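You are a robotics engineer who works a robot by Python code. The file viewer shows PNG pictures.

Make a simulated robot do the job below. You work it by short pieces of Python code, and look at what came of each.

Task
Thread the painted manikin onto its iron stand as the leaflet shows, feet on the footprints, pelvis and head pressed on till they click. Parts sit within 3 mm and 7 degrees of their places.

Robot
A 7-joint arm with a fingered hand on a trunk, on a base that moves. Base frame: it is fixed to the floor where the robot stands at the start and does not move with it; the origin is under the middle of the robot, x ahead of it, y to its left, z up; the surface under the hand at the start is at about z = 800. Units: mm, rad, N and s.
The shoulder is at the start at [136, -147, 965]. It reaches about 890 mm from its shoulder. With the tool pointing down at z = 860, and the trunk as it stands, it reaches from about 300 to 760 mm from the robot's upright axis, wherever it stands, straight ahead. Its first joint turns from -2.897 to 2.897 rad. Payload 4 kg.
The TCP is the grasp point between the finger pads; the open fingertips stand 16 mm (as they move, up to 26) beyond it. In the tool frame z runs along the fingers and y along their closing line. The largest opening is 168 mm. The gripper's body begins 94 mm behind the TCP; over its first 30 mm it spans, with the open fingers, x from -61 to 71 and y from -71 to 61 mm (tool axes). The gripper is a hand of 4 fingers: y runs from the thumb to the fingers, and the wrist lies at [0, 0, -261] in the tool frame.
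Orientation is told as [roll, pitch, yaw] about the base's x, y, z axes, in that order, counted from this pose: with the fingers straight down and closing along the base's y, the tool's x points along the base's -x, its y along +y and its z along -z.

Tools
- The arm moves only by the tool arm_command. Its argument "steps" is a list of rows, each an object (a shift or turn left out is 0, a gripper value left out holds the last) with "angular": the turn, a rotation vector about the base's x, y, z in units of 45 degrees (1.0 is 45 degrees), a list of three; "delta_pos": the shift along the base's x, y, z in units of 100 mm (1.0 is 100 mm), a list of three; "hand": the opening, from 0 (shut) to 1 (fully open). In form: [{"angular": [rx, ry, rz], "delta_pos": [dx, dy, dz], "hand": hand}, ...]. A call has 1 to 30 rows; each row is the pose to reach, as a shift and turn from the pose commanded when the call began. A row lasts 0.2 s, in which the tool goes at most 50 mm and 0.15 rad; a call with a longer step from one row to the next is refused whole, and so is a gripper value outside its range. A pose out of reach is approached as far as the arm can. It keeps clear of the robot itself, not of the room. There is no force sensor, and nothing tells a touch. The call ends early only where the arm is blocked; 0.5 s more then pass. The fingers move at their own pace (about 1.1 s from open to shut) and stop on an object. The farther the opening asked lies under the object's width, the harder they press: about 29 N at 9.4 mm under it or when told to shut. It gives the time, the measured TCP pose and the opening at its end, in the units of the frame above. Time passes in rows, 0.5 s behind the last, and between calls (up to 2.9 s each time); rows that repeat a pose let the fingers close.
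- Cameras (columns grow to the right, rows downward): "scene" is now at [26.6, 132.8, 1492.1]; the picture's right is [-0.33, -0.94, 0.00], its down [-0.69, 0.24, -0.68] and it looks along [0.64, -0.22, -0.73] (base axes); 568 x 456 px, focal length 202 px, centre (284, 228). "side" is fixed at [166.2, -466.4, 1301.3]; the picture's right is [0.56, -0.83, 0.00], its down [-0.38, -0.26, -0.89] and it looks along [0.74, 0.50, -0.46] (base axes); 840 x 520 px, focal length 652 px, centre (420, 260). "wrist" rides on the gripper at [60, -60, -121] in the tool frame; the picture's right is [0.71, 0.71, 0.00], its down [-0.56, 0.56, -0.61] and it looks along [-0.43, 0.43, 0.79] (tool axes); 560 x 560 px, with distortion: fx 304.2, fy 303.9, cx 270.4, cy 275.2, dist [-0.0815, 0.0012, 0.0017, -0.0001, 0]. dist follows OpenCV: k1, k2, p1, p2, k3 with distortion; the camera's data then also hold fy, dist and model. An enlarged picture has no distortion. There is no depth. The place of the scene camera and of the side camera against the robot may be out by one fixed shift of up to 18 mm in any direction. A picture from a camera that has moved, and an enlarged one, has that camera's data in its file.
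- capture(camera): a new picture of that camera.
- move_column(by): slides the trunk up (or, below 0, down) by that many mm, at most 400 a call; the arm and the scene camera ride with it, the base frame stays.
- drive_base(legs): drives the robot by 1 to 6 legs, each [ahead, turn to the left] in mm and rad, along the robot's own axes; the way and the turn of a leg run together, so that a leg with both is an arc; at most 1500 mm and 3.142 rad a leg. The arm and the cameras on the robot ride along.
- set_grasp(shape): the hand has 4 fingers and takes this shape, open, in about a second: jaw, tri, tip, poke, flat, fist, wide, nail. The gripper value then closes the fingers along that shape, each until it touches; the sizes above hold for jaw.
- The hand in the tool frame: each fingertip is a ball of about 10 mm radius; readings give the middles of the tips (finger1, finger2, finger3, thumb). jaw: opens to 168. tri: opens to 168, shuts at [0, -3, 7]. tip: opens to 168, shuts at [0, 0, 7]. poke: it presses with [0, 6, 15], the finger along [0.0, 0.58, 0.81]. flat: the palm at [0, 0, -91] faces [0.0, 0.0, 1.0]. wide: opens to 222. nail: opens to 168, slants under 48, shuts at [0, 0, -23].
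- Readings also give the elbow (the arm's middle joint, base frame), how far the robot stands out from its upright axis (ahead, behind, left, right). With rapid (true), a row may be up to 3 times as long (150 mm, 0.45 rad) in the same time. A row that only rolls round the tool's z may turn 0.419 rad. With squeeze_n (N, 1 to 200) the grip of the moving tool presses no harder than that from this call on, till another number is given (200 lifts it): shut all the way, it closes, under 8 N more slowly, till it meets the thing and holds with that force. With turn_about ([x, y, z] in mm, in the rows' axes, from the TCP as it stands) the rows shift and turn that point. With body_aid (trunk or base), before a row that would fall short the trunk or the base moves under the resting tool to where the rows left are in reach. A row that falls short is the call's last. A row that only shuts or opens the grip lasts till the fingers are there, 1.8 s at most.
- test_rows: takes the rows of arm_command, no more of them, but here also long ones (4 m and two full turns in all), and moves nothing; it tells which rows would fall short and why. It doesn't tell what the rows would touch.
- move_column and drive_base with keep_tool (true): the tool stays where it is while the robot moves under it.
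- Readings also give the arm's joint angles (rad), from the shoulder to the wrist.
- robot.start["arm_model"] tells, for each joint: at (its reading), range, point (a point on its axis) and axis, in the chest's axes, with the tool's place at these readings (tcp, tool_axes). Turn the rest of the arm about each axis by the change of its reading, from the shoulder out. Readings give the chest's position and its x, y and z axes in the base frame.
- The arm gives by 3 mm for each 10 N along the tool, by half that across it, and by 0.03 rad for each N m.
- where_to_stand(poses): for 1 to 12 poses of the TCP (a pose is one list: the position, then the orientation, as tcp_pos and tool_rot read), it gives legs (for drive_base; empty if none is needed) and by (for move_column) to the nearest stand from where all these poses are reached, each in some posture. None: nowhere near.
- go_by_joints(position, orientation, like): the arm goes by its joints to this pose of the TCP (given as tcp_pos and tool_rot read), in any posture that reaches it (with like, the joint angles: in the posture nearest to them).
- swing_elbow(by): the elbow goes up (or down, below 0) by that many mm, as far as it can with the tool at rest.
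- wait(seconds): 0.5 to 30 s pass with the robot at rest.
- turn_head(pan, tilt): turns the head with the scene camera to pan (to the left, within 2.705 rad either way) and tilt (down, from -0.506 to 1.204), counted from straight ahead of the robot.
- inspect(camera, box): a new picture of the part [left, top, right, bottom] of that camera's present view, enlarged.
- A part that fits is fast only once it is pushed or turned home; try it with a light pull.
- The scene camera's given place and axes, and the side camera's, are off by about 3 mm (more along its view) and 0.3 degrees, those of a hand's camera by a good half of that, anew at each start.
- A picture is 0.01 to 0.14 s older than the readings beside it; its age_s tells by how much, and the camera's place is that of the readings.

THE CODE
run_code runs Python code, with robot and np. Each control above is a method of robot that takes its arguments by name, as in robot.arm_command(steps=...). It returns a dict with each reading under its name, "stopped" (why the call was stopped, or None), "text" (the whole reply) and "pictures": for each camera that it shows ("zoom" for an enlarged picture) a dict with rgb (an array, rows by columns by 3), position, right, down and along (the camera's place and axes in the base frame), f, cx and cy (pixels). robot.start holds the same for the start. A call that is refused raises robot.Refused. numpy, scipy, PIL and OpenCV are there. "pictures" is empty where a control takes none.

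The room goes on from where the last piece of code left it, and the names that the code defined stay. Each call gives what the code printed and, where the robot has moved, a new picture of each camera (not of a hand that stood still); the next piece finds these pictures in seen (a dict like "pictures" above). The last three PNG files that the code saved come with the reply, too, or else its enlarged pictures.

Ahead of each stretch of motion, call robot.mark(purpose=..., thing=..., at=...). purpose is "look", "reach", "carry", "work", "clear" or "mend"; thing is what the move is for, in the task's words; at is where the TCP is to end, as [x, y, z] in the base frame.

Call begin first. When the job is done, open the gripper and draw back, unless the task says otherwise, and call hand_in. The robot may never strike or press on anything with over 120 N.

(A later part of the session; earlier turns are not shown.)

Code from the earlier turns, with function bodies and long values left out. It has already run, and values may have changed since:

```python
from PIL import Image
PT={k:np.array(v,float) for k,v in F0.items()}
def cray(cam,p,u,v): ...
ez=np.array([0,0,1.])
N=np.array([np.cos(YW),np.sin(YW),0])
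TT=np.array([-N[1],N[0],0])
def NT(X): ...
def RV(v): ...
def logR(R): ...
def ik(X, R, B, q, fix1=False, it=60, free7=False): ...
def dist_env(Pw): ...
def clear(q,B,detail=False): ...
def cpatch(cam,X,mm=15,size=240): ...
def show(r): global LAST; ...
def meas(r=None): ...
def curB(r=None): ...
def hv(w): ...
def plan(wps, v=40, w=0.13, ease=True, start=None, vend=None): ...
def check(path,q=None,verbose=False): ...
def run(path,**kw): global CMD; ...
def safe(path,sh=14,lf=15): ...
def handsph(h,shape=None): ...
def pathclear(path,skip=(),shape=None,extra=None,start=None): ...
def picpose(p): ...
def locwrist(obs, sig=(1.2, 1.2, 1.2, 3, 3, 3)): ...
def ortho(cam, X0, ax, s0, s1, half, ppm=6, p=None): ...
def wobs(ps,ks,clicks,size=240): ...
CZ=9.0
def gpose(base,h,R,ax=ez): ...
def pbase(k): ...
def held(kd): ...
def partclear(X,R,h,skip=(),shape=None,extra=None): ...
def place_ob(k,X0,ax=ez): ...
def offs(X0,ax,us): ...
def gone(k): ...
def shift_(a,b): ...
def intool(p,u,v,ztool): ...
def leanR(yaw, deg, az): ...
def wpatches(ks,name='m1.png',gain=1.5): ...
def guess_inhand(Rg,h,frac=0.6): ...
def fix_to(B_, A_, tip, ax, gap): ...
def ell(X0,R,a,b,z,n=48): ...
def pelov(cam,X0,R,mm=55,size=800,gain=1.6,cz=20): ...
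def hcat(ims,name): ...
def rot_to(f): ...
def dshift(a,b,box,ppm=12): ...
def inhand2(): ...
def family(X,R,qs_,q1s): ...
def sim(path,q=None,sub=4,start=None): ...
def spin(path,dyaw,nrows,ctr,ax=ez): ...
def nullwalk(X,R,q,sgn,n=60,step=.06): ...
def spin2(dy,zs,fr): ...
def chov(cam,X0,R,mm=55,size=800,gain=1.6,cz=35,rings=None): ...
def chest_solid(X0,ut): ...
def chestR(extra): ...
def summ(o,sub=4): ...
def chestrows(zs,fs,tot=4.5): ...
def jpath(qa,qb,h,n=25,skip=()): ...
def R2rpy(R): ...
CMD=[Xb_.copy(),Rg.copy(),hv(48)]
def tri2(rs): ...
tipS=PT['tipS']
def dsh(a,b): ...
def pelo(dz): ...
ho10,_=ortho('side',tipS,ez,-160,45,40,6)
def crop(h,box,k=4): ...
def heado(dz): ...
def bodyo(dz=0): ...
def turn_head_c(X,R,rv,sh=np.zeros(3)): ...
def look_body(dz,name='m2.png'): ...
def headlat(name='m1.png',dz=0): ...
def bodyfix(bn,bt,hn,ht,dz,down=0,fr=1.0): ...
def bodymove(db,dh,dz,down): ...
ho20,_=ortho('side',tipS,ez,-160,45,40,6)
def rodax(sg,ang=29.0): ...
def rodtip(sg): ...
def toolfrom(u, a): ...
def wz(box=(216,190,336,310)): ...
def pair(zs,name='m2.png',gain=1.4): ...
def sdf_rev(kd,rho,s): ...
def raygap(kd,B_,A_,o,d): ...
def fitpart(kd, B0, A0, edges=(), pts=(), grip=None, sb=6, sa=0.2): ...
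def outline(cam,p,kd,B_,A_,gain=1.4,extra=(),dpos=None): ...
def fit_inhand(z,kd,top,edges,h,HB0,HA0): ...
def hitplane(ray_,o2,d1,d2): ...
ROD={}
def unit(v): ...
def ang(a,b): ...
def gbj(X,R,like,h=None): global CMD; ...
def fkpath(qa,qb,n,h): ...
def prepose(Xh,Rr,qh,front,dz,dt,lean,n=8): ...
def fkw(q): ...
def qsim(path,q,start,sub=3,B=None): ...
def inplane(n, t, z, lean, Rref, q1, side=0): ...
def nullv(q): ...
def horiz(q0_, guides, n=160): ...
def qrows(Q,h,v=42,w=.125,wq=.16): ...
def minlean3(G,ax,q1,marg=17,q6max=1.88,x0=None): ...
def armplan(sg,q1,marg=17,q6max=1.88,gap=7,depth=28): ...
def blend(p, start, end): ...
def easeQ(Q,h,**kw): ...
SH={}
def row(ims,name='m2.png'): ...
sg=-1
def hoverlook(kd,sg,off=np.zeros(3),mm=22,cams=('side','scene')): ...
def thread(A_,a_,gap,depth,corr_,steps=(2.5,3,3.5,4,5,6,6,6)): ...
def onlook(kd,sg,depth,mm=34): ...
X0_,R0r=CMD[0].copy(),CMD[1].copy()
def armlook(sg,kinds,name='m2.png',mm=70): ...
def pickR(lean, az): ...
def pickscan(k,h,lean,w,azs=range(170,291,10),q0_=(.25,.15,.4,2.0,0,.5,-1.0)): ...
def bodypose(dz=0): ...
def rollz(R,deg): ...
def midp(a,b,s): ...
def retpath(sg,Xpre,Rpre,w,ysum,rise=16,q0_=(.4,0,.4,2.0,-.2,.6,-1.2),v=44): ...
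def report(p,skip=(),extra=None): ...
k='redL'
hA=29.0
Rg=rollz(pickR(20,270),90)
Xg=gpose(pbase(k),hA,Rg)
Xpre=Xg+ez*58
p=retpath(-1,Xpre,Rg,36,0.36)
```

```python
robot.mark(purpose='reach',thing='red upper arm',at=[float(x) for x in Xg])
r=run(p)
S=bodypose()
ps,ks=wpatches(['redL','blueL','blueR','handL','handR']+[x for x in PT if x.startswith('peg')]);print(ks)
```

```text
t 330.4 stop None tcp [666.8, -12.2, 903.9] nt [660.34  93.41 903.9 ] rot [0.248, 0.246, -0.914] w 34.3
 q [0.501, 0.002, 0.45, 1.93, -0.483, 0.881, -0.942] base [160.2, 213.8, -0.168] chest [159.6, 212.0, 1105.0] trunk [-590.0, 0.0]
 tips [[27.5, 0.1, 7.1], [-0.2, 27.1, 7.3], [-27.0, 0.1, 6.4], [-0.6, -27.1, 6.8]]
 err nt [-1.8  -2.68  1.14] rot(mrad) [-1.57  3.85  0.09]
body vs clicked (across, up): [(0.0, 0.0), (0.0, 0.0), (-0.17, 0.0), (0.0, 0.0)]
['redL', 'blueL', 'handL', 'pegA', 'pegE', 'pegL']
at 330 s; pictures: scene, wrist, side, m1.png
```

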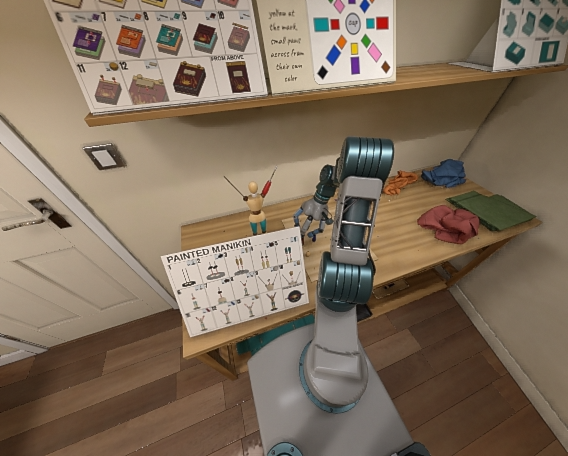

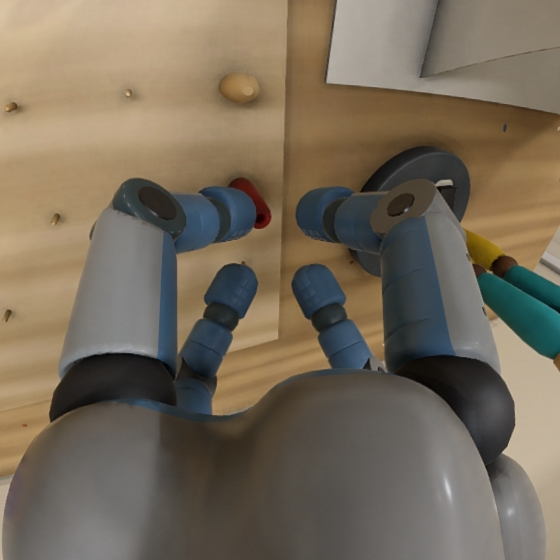

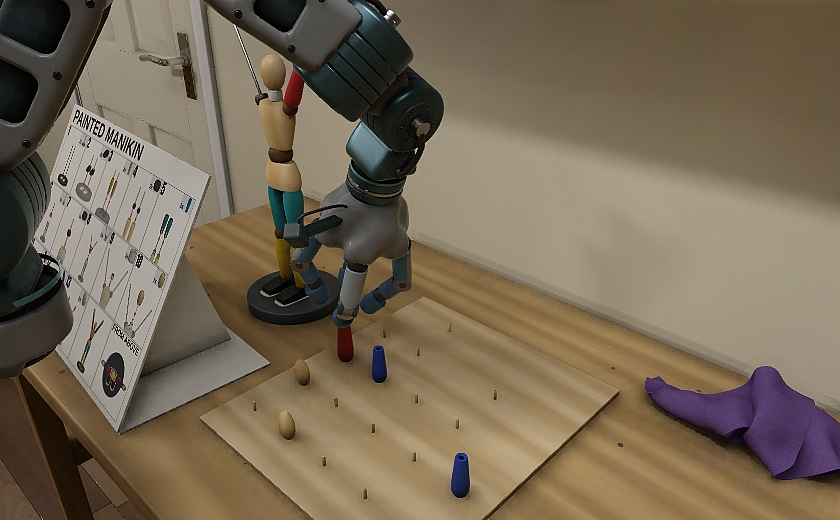

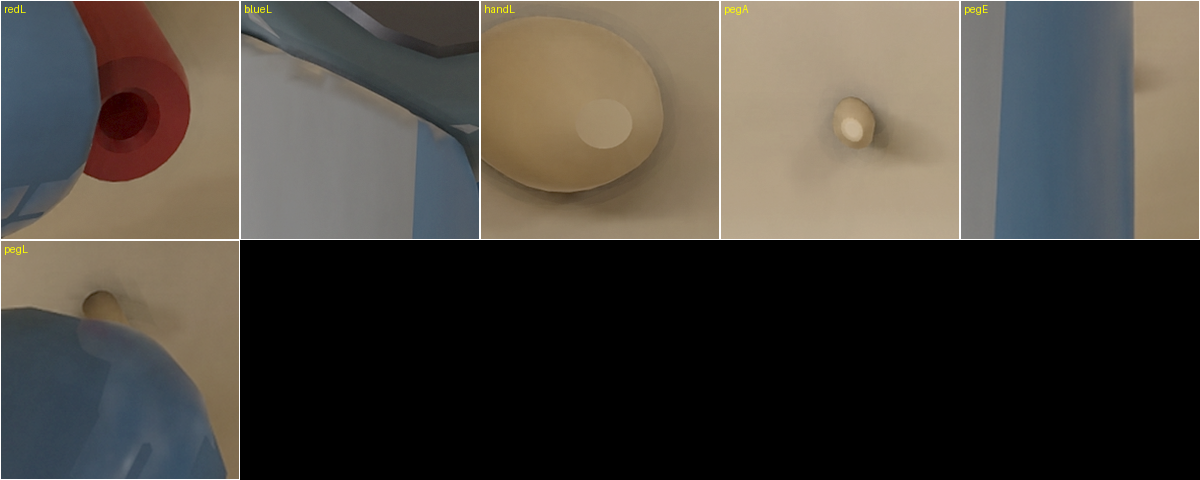

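```python
Xt,Rt,x,e=locwrist(wobs(ps,ks,{'redL':(126,119),'handL':(604,124),'pegA':(851,129)}))
d=Xt-CMD[0];print(x.round(2),e.round(2),'true-CMD',NT(d))
assert np.linalg.norm(d)<5
Xg1=Xg-d*0.75
p=plan([(Xg1+ez*30,Rg,hv(36)),(Xg1,Rg,hv(32))],v=26)
safe(p);assert pathclear(p,skip=(k,))>3;pathclear(p)
r=run(p)
z0=wz();pair([z0])
ps,ks=wpatches(['redL','blueL','handL','pegA','pegE','pegL'])
row([outline('wrist',z0,'red',pbase(k),ez,extra=[picpose(z0)[0]+picpose(z0)[1][:,2]*CZ]),outline('side',cpatch('side',pbase(k)+ez*28,36,560),'red',pbase(k),ez,extra=[CMD[0]+Rg[:,2]*CZ]),outline('scene',cpatch('scene',pbase(k)+ez*28,36,560),'red',pbase(k),ez,extra=[CMD[0]+Rg[:,2]*CZ])])
```

```text
[-0.61 -0.75  0.79  0.05  1.12 -1.83] [0.39 0.43 0.79] true-CMD [-0.32 -4.06  1.71]
rows 4 shelf 176 leaflet 93 ikerr 0.1 q [ 0.49 -0.02  0.59  1.96 -0.41  0.71 -1.02]
parts clear 22.9 blueL [662, 99, 843]
parts clear 2.5 redL [662, 99, 843]
t 331.6 stop None tcp [668.5, -7.6, 843.9] nt [661.29  98.22 843.9 ] rot [0.249, 0.247, -0.914] w 31.9
 q [0.494, -0.016, 0.597, 1.957, -0.41, 0.717, -1.025] base [160.2, 213.8, -0.168] chest [159.5, 211.8, 1105.0] trunk [-590.0, 0.0]
 tips [[26.2, 0.1, 7.5], [0.5, 26.4, 6.9], [-25.8, -0.3, 5.3], [0.4, -25.3, 7.2]]
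 err nt [-1.09 -0.91  0.43] rot(mrad) [-0.18  3.92 -0.15]
at 332 s; pictures: scene, wrist, side, m1.png, m2.png
```

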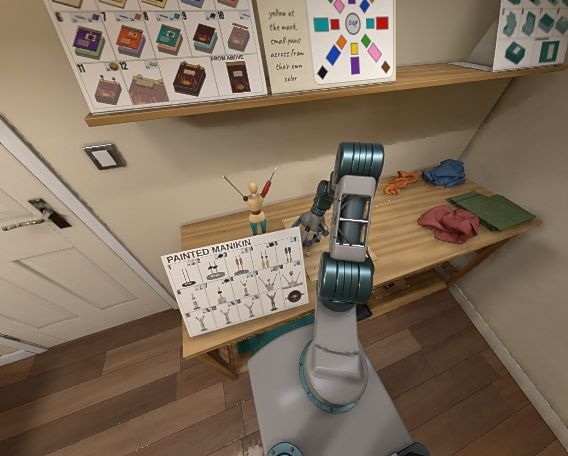

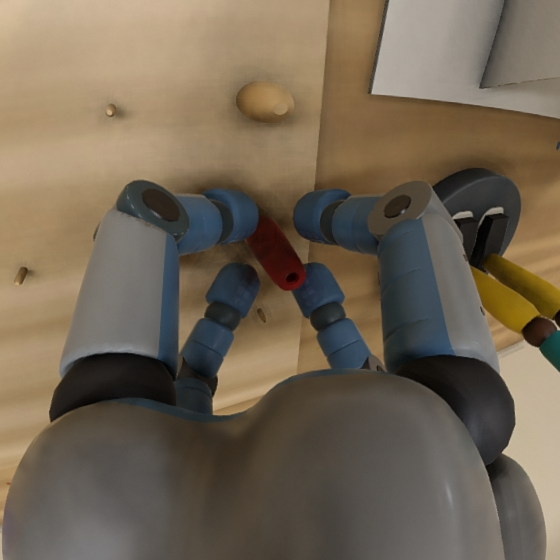

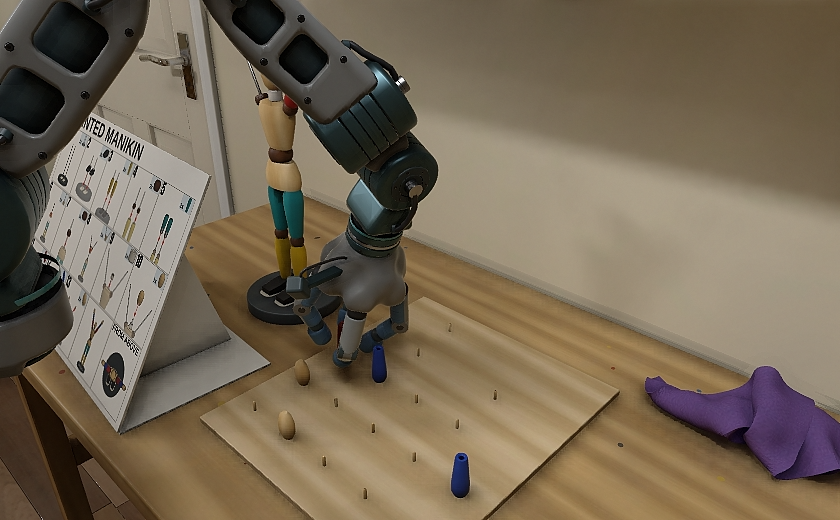

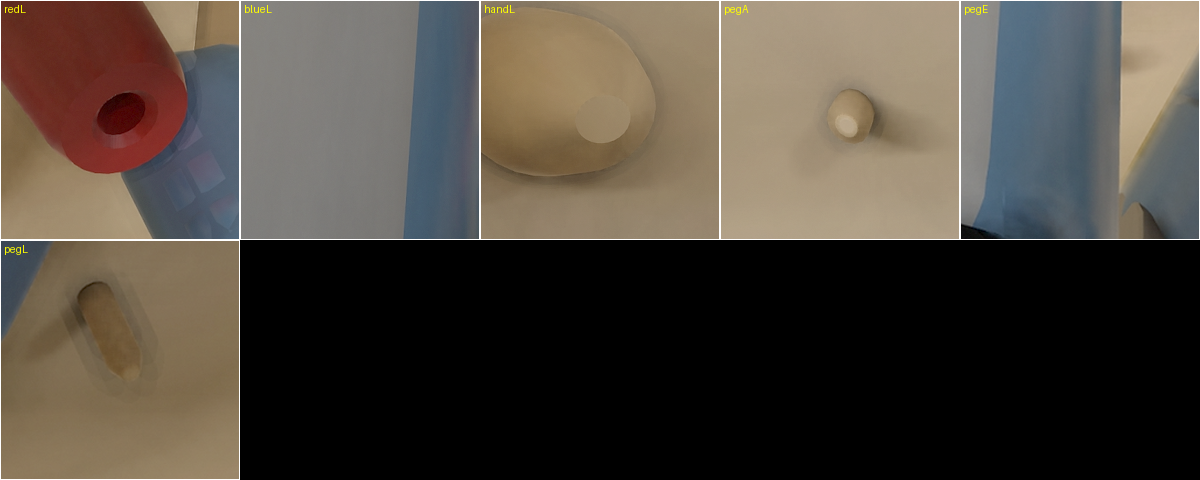

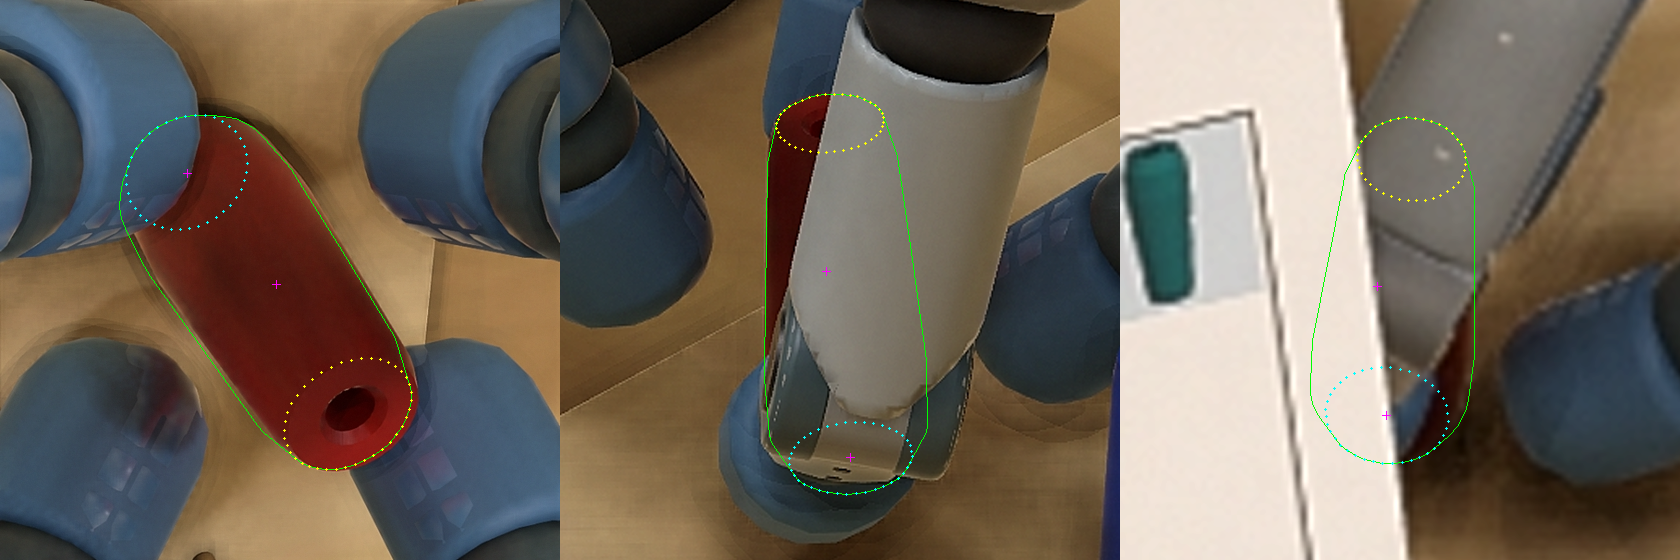

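```python
Xc_=CMD[0]-TT*1.3+N*0.4
r=run([(Xc_,Rg,hv(28)),(Xc_,Rg,0)],squeeze_n=1.8)
z1=wz()
robot.mark(purpose='carry',thing='red upper arm',at=[float(x) for x in ROD[1][0]+ROD[1][1]*40])
r=run([(Xc_+ez*s,Rg,0) for s in (4,10,22,40,52)])
z2=wz();pair([z1,z2])
```

```text
t 333.0 stop None tcp [669.7, -10.5, 842.6] nt [662.93  95.55 842.6 ] rot [0.248, 0.246, -0.914] w 15.7
 q [0.496, -0.014, 0.6, 1.951, -0.408, 0.719, -1.026] base [160.2, 213.8, -0.168] chest [159.4, 211.8, 1105.0] trunk [-590.0, 0.0]
 tips [[17.2, -0.3, 6.9], [-0.6, 18.2, 6.9], [-18.8, 0.4, 7.7], [-0.3, -17.0, 7.4]]
 err nt [ 0.15 -2.29 -0.87] rot(mrad) [-1.57  3.85  0.09]
t 334.4 stop None tcp [668.8, -10.0, 895.0] nt [661.96  95.9  895.  ] rot [0.248, 0.244, -0.914] w 16.0
 q [0.494, -0.003, 0.461, 1.95, -0.466, 0.85, -0.953] base [160.2, 213.8, -0.168] chest [159.5, 211.8, 1105.0] trunk [-590.0, 0.0]
 tips [[17.2, -0.3, 6.9], [-0.6, 18.2, 6.9], [-18.0, -0.2, 5.8], [-0.3, -17.0, 7.4]]
 err nt [-0.82 -1.94 -0.47] rot(mrad) [-2.94  2.4   0.08]
at 334 s; pictures: scene, wrist, side, m2.png
```

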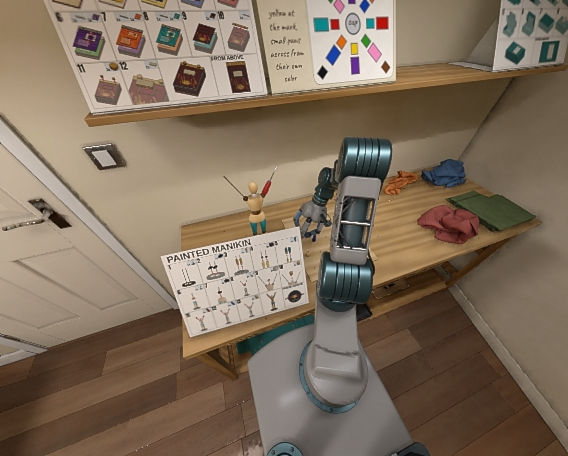

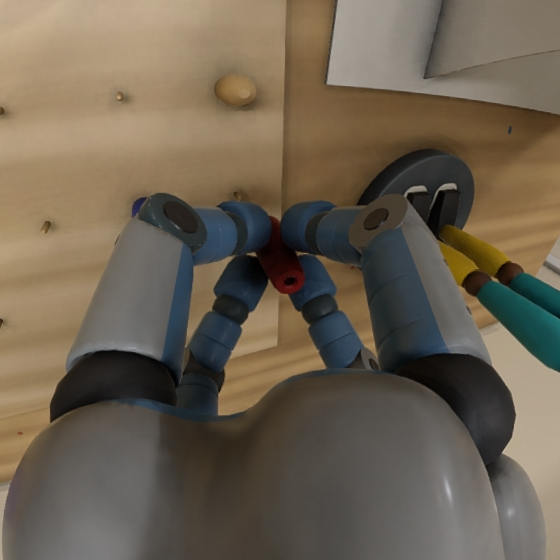

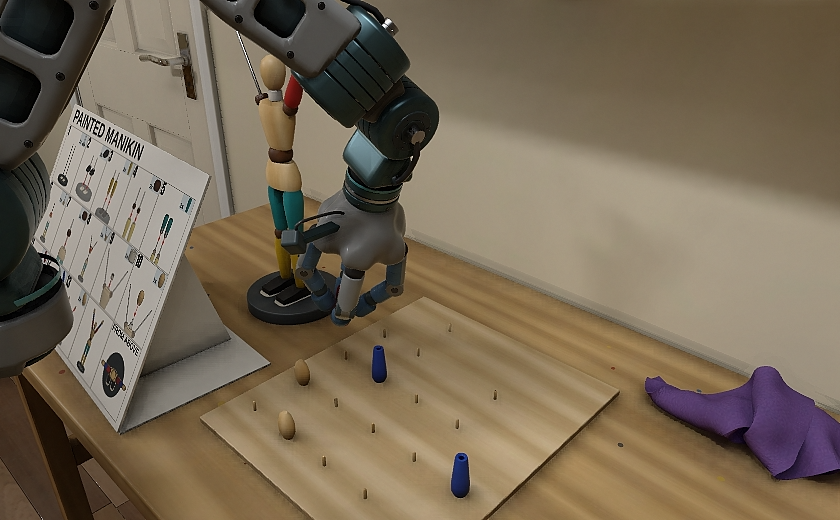

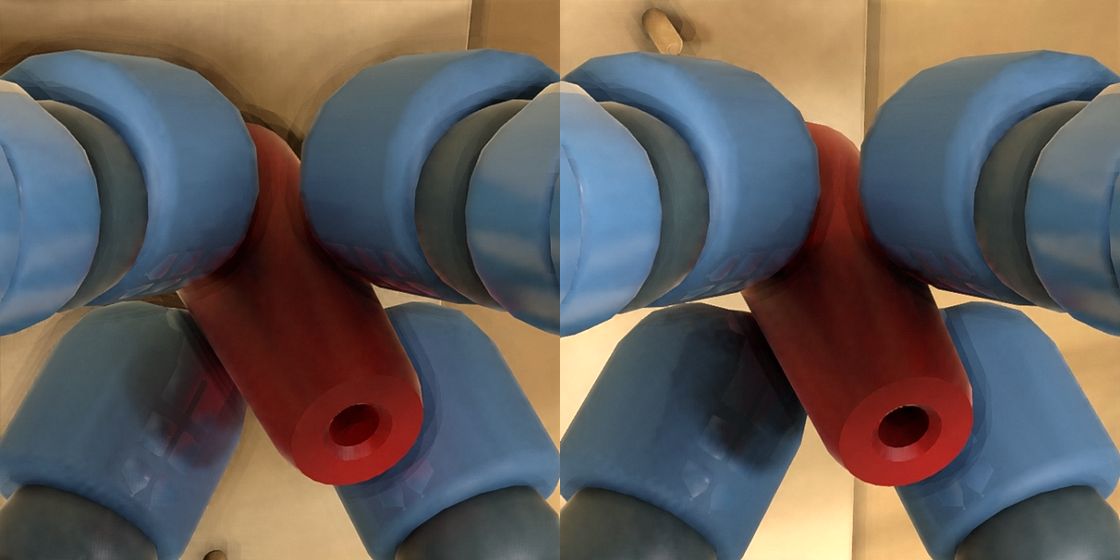

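```python
gone(k)
HB0,HA0=guess_inhand(Rg,29,0.8)
HB,HA,im=fit_inhand(z2,'red',(346,431),[(250,123),(288,143),(184,291),(235,385),(372,292),(400,360)],28.5,HB0,HA0);im.save('m2.png')
def armplan(sg,q1,marg=17,q6max=1.89,gap=6,depth=20,decay=1.0):
    T_,a_=ROD[sg];h=(np.array([0,0,CZ])-HB)@HA;G=T_+a_*(gap+h)
    ha=unit(np.r_[HA[:2]*decay,-np.sqrt(1-(HA[:2]**2).sum()*decay**2)]);hb_=np.array([0,0,CZ])-ha*h if decay!=1 else HB
    for it in range(2):
        z,q6_=minlean3(G,a_,q1,marg,q6max);R_=toolfrom(-z,a_)
        want=R_.T@a_;roll=np.arctan2(want[1],want[0])-np.arctan2(ha[1],ha[0]);roll=(roll+np.pi)%(2*np.pi)-np.pi;R_=R_@RV(np.array([0,0,roll]))
        A_=R_@ha;X_=T_+A_*gap-R_@hb_;G=X_+R_[:,2]*7
    q=min((ik(X_,R_,curB(),np.r_[q6_,q7],fix1=True) for q7 in (-2,-1.5,-1,-.5,0,.5,1,1.5)),key=lambda r:r[1]+np.abs(r[0][:6]-q6_).max())[0]
    print('roll %d hand-wire %.1f piece-wire %.1f'%(np.degrees(roll),ang(-R_[:,2],a_),ang(A_,a_)),'hover',NT(X_).round(1),NT(R_[:,2]).round(2),'cam',NT(R_@np.array([.707,-.707,0])).round(2),q.round(2),clear(q,curB()))
    Xe=X_-A_*(gap+depth);oo=sim([(X_+(Xe-X_)*s,R_,0) for s in (.25,.5,.75,1)],q=q,start=(X_,R_,0));print(' stroke',[x[0] for x in oo[3::4]],oo[-1][3].round(2),'err',max(x[2] for x in oo).round(1))
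    return X_,R_,q
def carrypath(Xh,Rr,qh,front=40,yc=None,v=44,bias=0.0,bend=1.68):
    qa=np.array(LAST['joint angles']);Xq=Xh-N*front+ez*3;qq=sim([(Xq,Rr,0)],q=qh,start=(Xh,Rr,0),sub=6)[-1][3]
    q7c=qq[6]+qq[4]*0.85;ya=qa[0]+qa[1];ye=qq[0]+qq[1];yc=ye+(ya-ye)*.7 if yc is None else yc;g7=lambda s:qa[6]+(q7c-qa[6])*s
    G=[[(ya+yc)/2+.03,0,(qa[2]-.12)/2-.1,(qa[3]+bend)/2+.08,qa[4]*.3,(qa[5]+1.36)/2,g7(.35)],[yc+.05,0,-0.12,bend,0,1.36,g7(.72)],[yc,0,-0.12,1.47,0,1.6,g7(.93)],[yc+(ye-yc)*.15,0,-0.12,1.39,0.04*np.sign(qq[4]),1.71,q7c],
       [yc+(ye-yc)*.55,0,-0.07,1.33,qq[4]*.5,1.77,q7c-qq[4]*.42],qq]
    for g in G[:-1]: g[1]=g[0]*.4;g[0]*=.6
    Q=horiz(qa,G);p=blend(easeQ(Q,0,v=v,w=.135,wq=.22),CMD,(Xq,Rr))
    if bias: n=len(p);p=[(X,RV(N*bias*np.sin(np.pi*(i+1)/n)**.5*(i<n-1))@R,h) for i,(X,R,h) in enumerate(p)]
    return p
Xh,Rr,qh=armplan(1,-0.45,decay=0.7)
for yc in (0.3,0.1):
    p=carrypath(Xh,Rr,qh,yc=yc);report(p,extra=held('red'));print([np.round(NT(x[0])).astype(int).tolist() for x in p[::2]])
```

```text
fit res [ 0.4 -2.2 -1.8 -1.8 -0.1 -1.3 -0.2 -0.5 -0.3 -0.2  2.6  0.2 -1.1]
in hand: B [-5.8 -3.5 35.4] A [ 0.18  0.17 -0.97] lean 14.7 grip h 27.2
roll 91 hand-wire 22.9 piece-wire 12.7 hover [ 711.4  374.  1235.9] [ 0.25 -0.21 -0.95] cam [-0.68  0.66 -0.33] [-0.45  0.24  0.29  0.87 -0.93  1.89  1.05] (16, 'hand', 96, 'l1')
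 stroke [16, 18, 22, 25] [-0.45  0.29  0.3   0.93 -1.17  1.83  1.25] err 0.1
21 mm [13, 19, 31, 30, 29, 27, 30, 31, 32, 33, 30, 11, 23, 28, 43, 38, 37, 44, 44, 31, 14] rot max 0.135
 tilt 0.01 step 0.21 err 0.2 end [-0.38  0.12  0.13  1.07 -1.    1.87  1.18]
 tilt -0.01 step 0.23 err 0.2 end [-0.73  0.64  0.19  0.99 -1.03  1.85  1.04]
shelf 53 hand err 0.2 maxstep 0.22 q5 [-1.03 0.03] q6max 1.86 qend [-0.56  0.4   0.15  1.05 -1.03  1.86  1.11]
rows 21 min shelf (53, 'hand') min leaflet (74, 'hand') max ik err 0.2 q end [-0.59  0.44  0.15  1.04 -1.03  1.85  1.1 ]
parts clear 33.1 chestp [671, 374, 1239]
[[665, 93, 907], [673, 75, 953], [675, 67, 1011], [673, 66, 1067], [674, 70, 1131], [666, 91, 1189], [662, 115, 1205], [647, 170, 1236], [649, 244, 1231], [663, 331, 1236], [671, 374, 1239]]
19 mm [13, 19, 34, 34, 34, 35, 39, 41, 39, 28, 13, 21, 36, 28, 22, 29, 40, 29, 13] rot max 0.132
 tilt 0.01 step 0.22 err 0.2 end [-0.37  0.11  0.13  1.07 -1.    1.88  1.19]
 tilt -0.01 step 0.22 err 0.2 end [-0.74  0.65  0.19  0.99 -1.02  1.85  1.03]
shelf 52 hand err 0.2 maxstep 0.21 q5 [-1.03 0.02] q6max 1.86 qend [-0.56  0.4   0.15  1.05 -1.03  1.86  1.11]
rows 19 min shelf (52, 'hand') min leaflet (59, 'hand') max ik err 0.1 q end [-0.6   0.46  0.15  1.04 -1.03  1.85  1.09]
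parts clear 7.2 chestp [685, 174, 1182]
[[666, 96, 907], [679, 93, 958], [685, 109, 1024], [692, 135, 1093], [691, 171, 1164], [678, 180, 1202], [655, 217, 1234], [649, 266, 1231], [659, 334, 1236], [671, 374, 1239]]
at 334 s; pictures: m2.png
```

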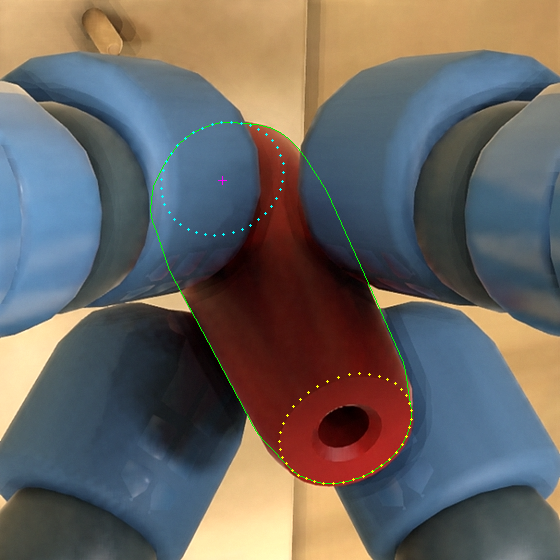

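```python
p=carrypath(Xh,Rr,qh,yc=0.3);assert pathclear(p,extra=held('red'))>20
robot.mark(purpose='carry',thing='red upper arm',at=[float(x) for x in Xh])
r=run(p)
z3=wz();pair([z2,z3],'m1.png')
sg=1;T_,a_=ROD[sg]
hb_,ha_=CMD[1].T@(Xh+Rr@HB-Xh),HA
B_=CMD[0]+CMD[1]@HB;A_=CMD[1]@HA
PP={c:cpatch(c,B_+A_*4+N*15,40,560) for c in ('side','scene')}
row([outline(c,PP[c],'red',B_,A_,extra=[T_]) for c in PP])
print(clear(np.array(LAST['joint angles']),curB()))
```

```text
parts clear 33.1 chestp [671, 374, 1239]
t 339.2 stop None tcp [720.1, 262.3, 1239.5] nt [ 669.55  372.89 1239.5 ] rot [0.258, -0.21, -1.738] w 16.1
 q [-0.586, 0.442, 0.141, 1.052, -1.038, 1.847, 1.107] base [160.2, 213.8, -0.168] chest [160.2, 213.1, 1105.9] trunk [-590.0, 0.0]
 tips [[16.8, -0.3, 6.0], [0.0, 17.7, 6.8], [-18.0, -0.2, 5.8], [-0.3, -17.0, 7.4]]
 err nt [-1.89 -1.07  0.6 ] rot(mrad) [ 2.84  0.15 -1.32]
(54, 'hand', 107, 'l1')
at 339 s; pictures: scene, wrist, side, m1.png, m2.png
```

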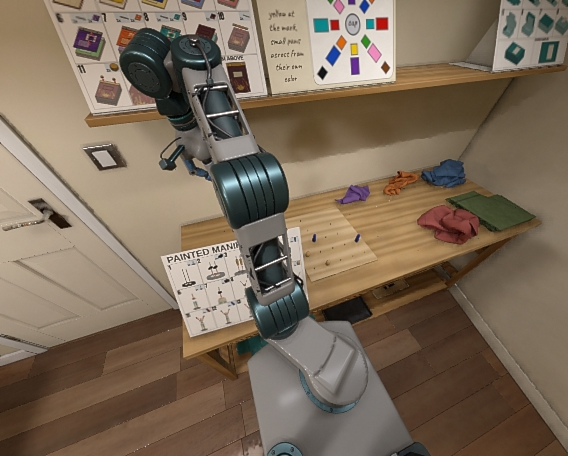

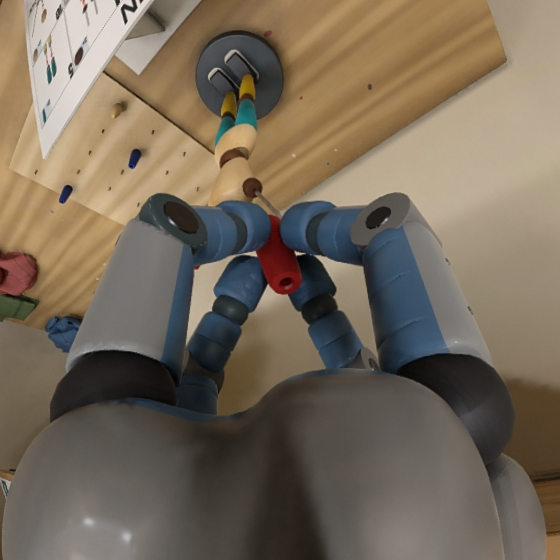

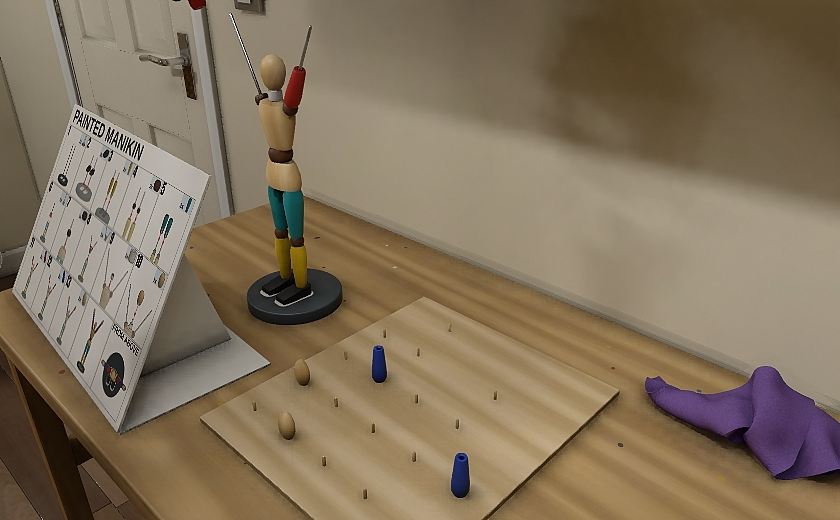

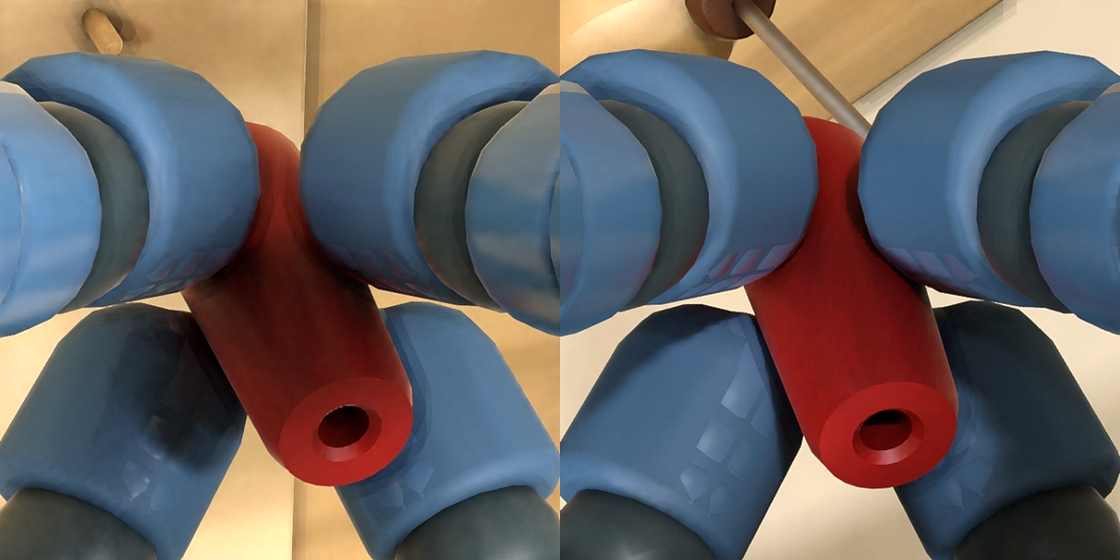

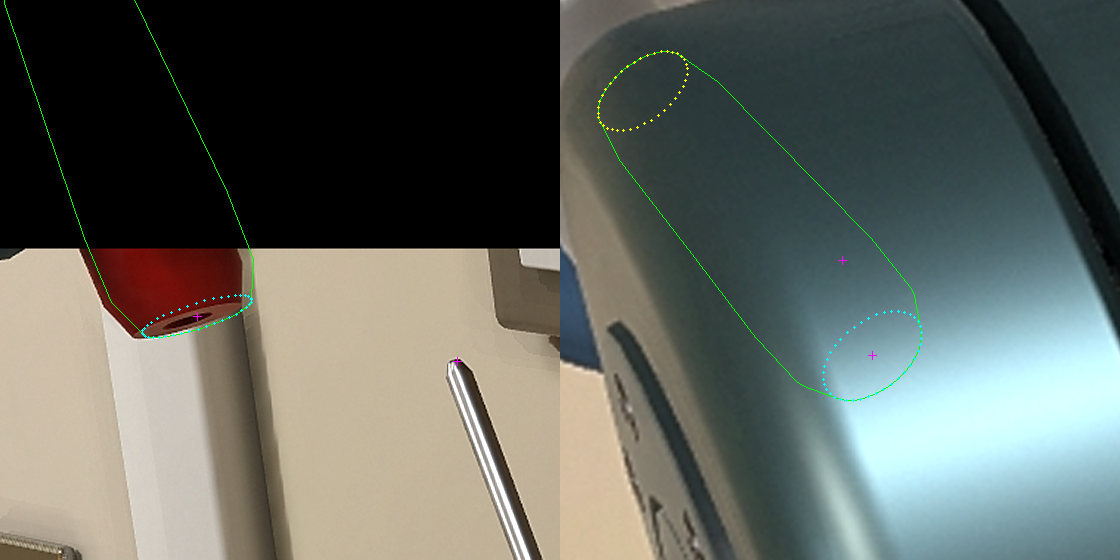

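```python
HB,HA,im=fit_inhand(z3,'red',(326,435),[(246,116),(288,130),(187,287),(235,412),(368,285),(395,395)],27.5,HB,HA)
def wplane(z,uv1,uv2):
    (o,d1),(_,d2)=cray('wrist',z,*uv1),cray('wrist',z,*uv2);return o,unit(np.cross(d1,d2)),d1,d2
def hoveroff(sg,side=None,scene=None,wrist=None,sig=2.0):
    # true minus commanded place of the held piece's lower hole
    T_,a_=ROD[sg];Bc=CMD[0]+CMD[1]@HB;A=[];b=[];Xm,Rm=meas();prior=Xm+Rm@HB-Bc
    for cam,ob,s in (('side',side,.25),('scene',scene,.5)):
        if ob is None: continue
        o,d=cray(cam,*ob);M=np.eye(3)-np.outer(d,d);A+=list(M/s);b+=list(M@(o-Bc)/s)
    if wrist is not None:
        z,uv=wrist;X,R=picpose(z);o,d=cray('wrist',z,*uv);nn=unit(np.cross(d,a_));Bp=X+R@HB
        # camera shifted by (true-picture) must put the wire on this ray
        A.append(nn/.35);b.append((nn@(T_-o)+nn@(Bp-Bc))/.35)
    A+=list(np.eye(3)/sig);b+=list(prior/sig);A=np.array(A);b=np.array(b);x=np.linalg.lstsq(A,b,rcond=None)[0]
    B_=Bc+x;A_=CMD[1]@HA;g=(B_-T_)@A_;lat=B_-T_-A_*g
    print('true-cmd',NT(x).round(2),'reading says',NT(prior).round(2),'res',(A@x-b)[:-3].round(1),'| gap %.1f lateral'%g,NT(lat).round(2),'piece-wire %.1f'%ang(A_,a_));return x,g,lat
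x,g,lat=hoveroff(1,side=(PP['side'],189,320),wrist=(z3,(296,114)))
row([im,outline('side',PP['side'],'red',CMD[0]+CMD[1]@HB+x,CMD[1]@HA,extra=[T_]),outline('wrist',z3,'red',picpose(z3)[0]+picpose(z3)[1]@HB,picpose(z3)[1]@HA,extra=[T_-a_*s for s in range(0,112,8)])])
```

```text
fit res [ 1.1 -2.  -0.8 -1.1  0.3  0.1 -0.6  0.1 -0.8  0.9  1.  -0.3 -1. ]
in hand: B [-3.6 -2.6 35. ] A [ 0.12  0.12 -0.98] lean 10.0 grip h 26.4
true-cmd [-2.58 -3.09 -0.39] reading says [-1.91 -0.98  0.57] res [ 0.  -0.   0.1 -0.2] | gap 13.8 lateral [-41.02  -5.54  -3.72] piece-wire 12.9
at 339 s; pictures: m2.png
```

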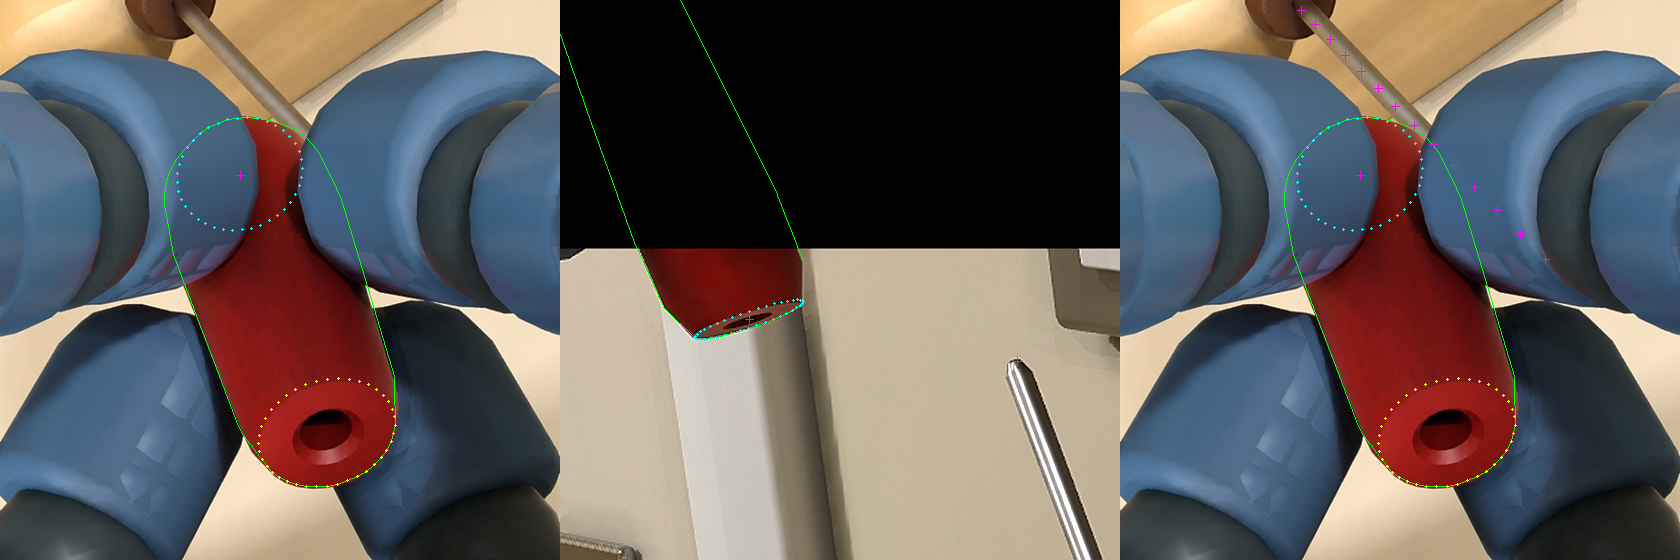

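```python
A_=Rr@HA;Xh=T_+A_*5.5-Rr@HB-x*0.85
p=[(CMD[0]+(Xh-CMD[0])*s+ez*e_,Rr,0) for s,e_ in ((.3,1),(.68,2),(.92,1.5),(1,0))]
print(NT(Xh),summ(sim(p)));assert min(x_[0] for x_ in sim(p))>=12
r=run(p)
def hoverlook(kd,sg,off=np.zeros(3),mm=22,cams=('side','scene')):
    T_,a_=ROD[sg];B_=CMD[0]+CMD[1]@HB+off;A_=CMD[1]@HA;P={c:cpatch(c,T_+a_*2,mm,560) for c in cams};ims=[outline(c,P[c],kd,B_,A_,extra=[T_]) for c in P]
    z=P['wrist']=wz((186,140,346,300));X,R=picpose(z);ims.append(outline('wrist',z,kd,X+R@HB,R@HA,extra=[T_-a_*s for s in range(0,112,16)]))
    z=P['in']=wz();ims.append(outline('wrist',z,kd,X+R@HB,R@HA));row(ims[-4:] if len(ims)<4 else ims[:3]);return P
HP=hoverlook('red',1,off=x*0.85,cams=('side',))
```

```text
[ 713.15  376.32 1234.81] shelf 14 hand err 0.1 maxstep 0.08 q5 [-1.04 -0.93] q6max 1.88 qend [-0.55  0.38  0.3   0.85 -0.93  1.88  1.02]
t 340.5 stop None tcp [762.8, 258.3, 1232.1] nt [ 712.35  375.69 1232.1 ] rot [0.258, -0.21, -1.738] w 16.1
 q [-0.55, 0.389, 0.297, 0.869, -0.951, 1.868, 1.031] base [160.2, 213.8, -0.168] chest [160.2, 213.2, 1105.9] trunk [-590.0, 0.0]
 tips [[16.8, -0.3, 6.0], [0.0, 17.7, 6.8], [-18.0, -0.2, 5.8], [-0.3, -17.0, 7.4]]
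 err nt [-0.8  -0.63 -2.71] rot(mrad) [ 2.84  0.15 -1.32]
at 341 s; pictures: scene, wrist, side, m2.png
```

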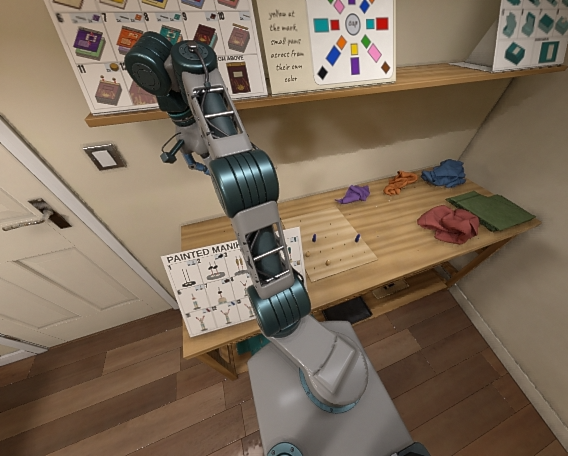

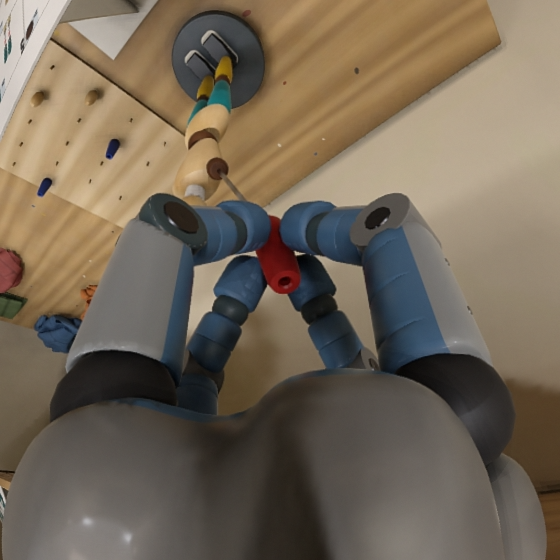

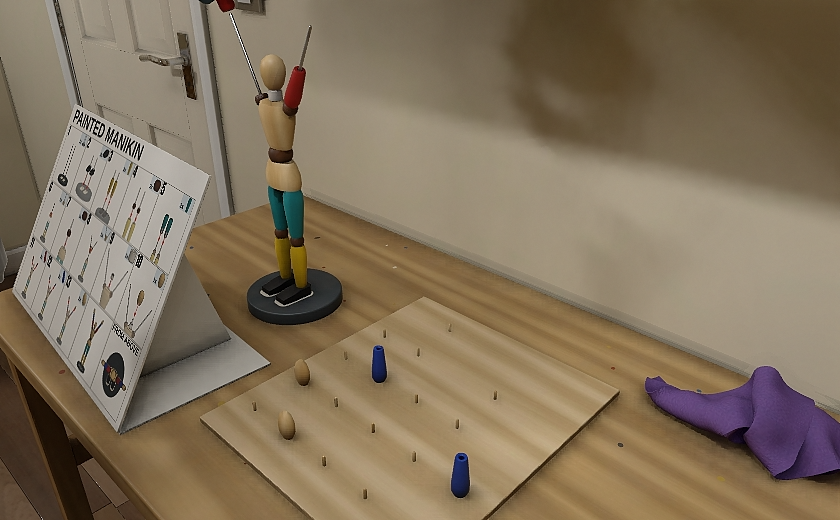

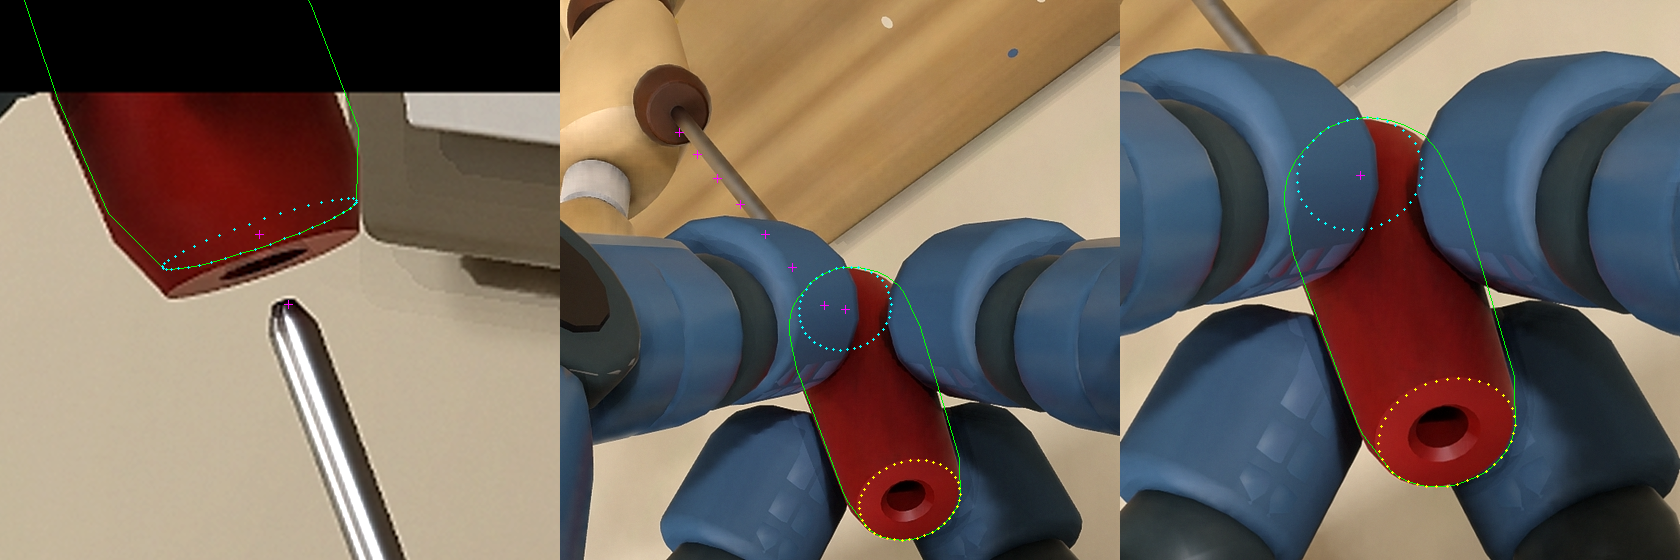

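```python
HB,HA,im=fit_inhand(HP['in'],'red',(324,433),[(247,119),(289,132),(188,287),(234,412),(367,285),(393,395)],26.5,HB,HA)
x,g,lat=hoveroff(1,side=(HP['side'],264,262),wrist=(HP['wrist'],(196,203)))
x2,g2,lat2=hoveroff(1,side=(HP['side'],264,262),wrist=(HP['in'],(122,40)))
A_=CMD[1]@HA;e_=unit(A_-a_*(A_@a_));print(NT(e_))
```

```text
fit res [ 1.1 -1.9 -1.1 -1.2 -0.2 -0.2 -0.5  0.  -0.6  0.9  1.  -0.3 -0.3]
in hand: B [-3.7 -2.  34.8] A [ 0.12  0.1  -0.99] lean 9.4 grip h 26.2
true-cmd [-2.75 -2.95 -2.62] reading says [-0.82 -0.55 -2.74] res [ 0.1 -0.   0.1 -0.3] | gap 3.5 lateral [-0.29  0.32 -0.16] piece-wire 13.5
true-cmd [-2.44 -2.43 -2.69] reading says [-0.82 -0.55 -2.74] res [ 0.1 -0.   0.1 -0.2] | gap 3.6 lateral [ 0.03  0.82 -0.29] piece-wire 13.5
[-0.75 -0.57  0.33]
at 341 s; pictures: none, as the robot has not moved
```

```python
p=thread(A_,a_,3.5,21,-(lat+lat2)/2)
print(len(p),summ(sim(p)))
robot.mark(purpose='carry',thing='red upper arm',at=[float(x) for x in p[-1][0]])
r=run(p,squeeze_n=1.3)
def onlook(kd,sg,depth,mm=34,cams=('side','scene')):
    T_,a_=ROD[sg];B_=T_-a_*depth;P={c:cpatch(c,T_-a_*14,mm,560) for c in cams};P['wrist']=wz((186,140,346,300))
    row([outline(c,P[c],kd,B_,a_,extra=[T_]) for c in P]);return P
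P_=onlook('red',1,20,cams=('side',));S=bodypose()
```

```text
6 shelf 14 hand err 0.1 maxstep 0.06 q5 [-1.16 -0.94] q6max 1.87 qend [-0.56  0.46  0.32  0.9  -1.16  1.82  1.19]
t 342.2 stop None tcp [764.6, 249.7, 1212.6] nt [ 715.48  367.48 1212.6 ] rot [0.259, -0.21, -1.738] w 15.7
 q [-0.562, 0.456, 0.321, 0.904, -1.154, 1.82, 1.19] base [160.2, 213.8, -0.168] chest [160.0, 213.2, 1106.0] trunk [-590.0, 0.0]
 tips [[16.8, 0.3, 7.3], [0.2, 19.2, 7.1], [-18.0, -0.2, 5.8], [-0.3, -17.0, 7.4]]
 err nt [-1.12  0.05  0.28] rot(mrad) [ 2.83 -0.82 -1.11]
body vs clicked (across, up): [(0.0, 0.0), (0.0, 0.0), (0.0, 0.0), (0.33, 0.0)]
at 342 s; pictures: scene, wrist, side, m2.png
```

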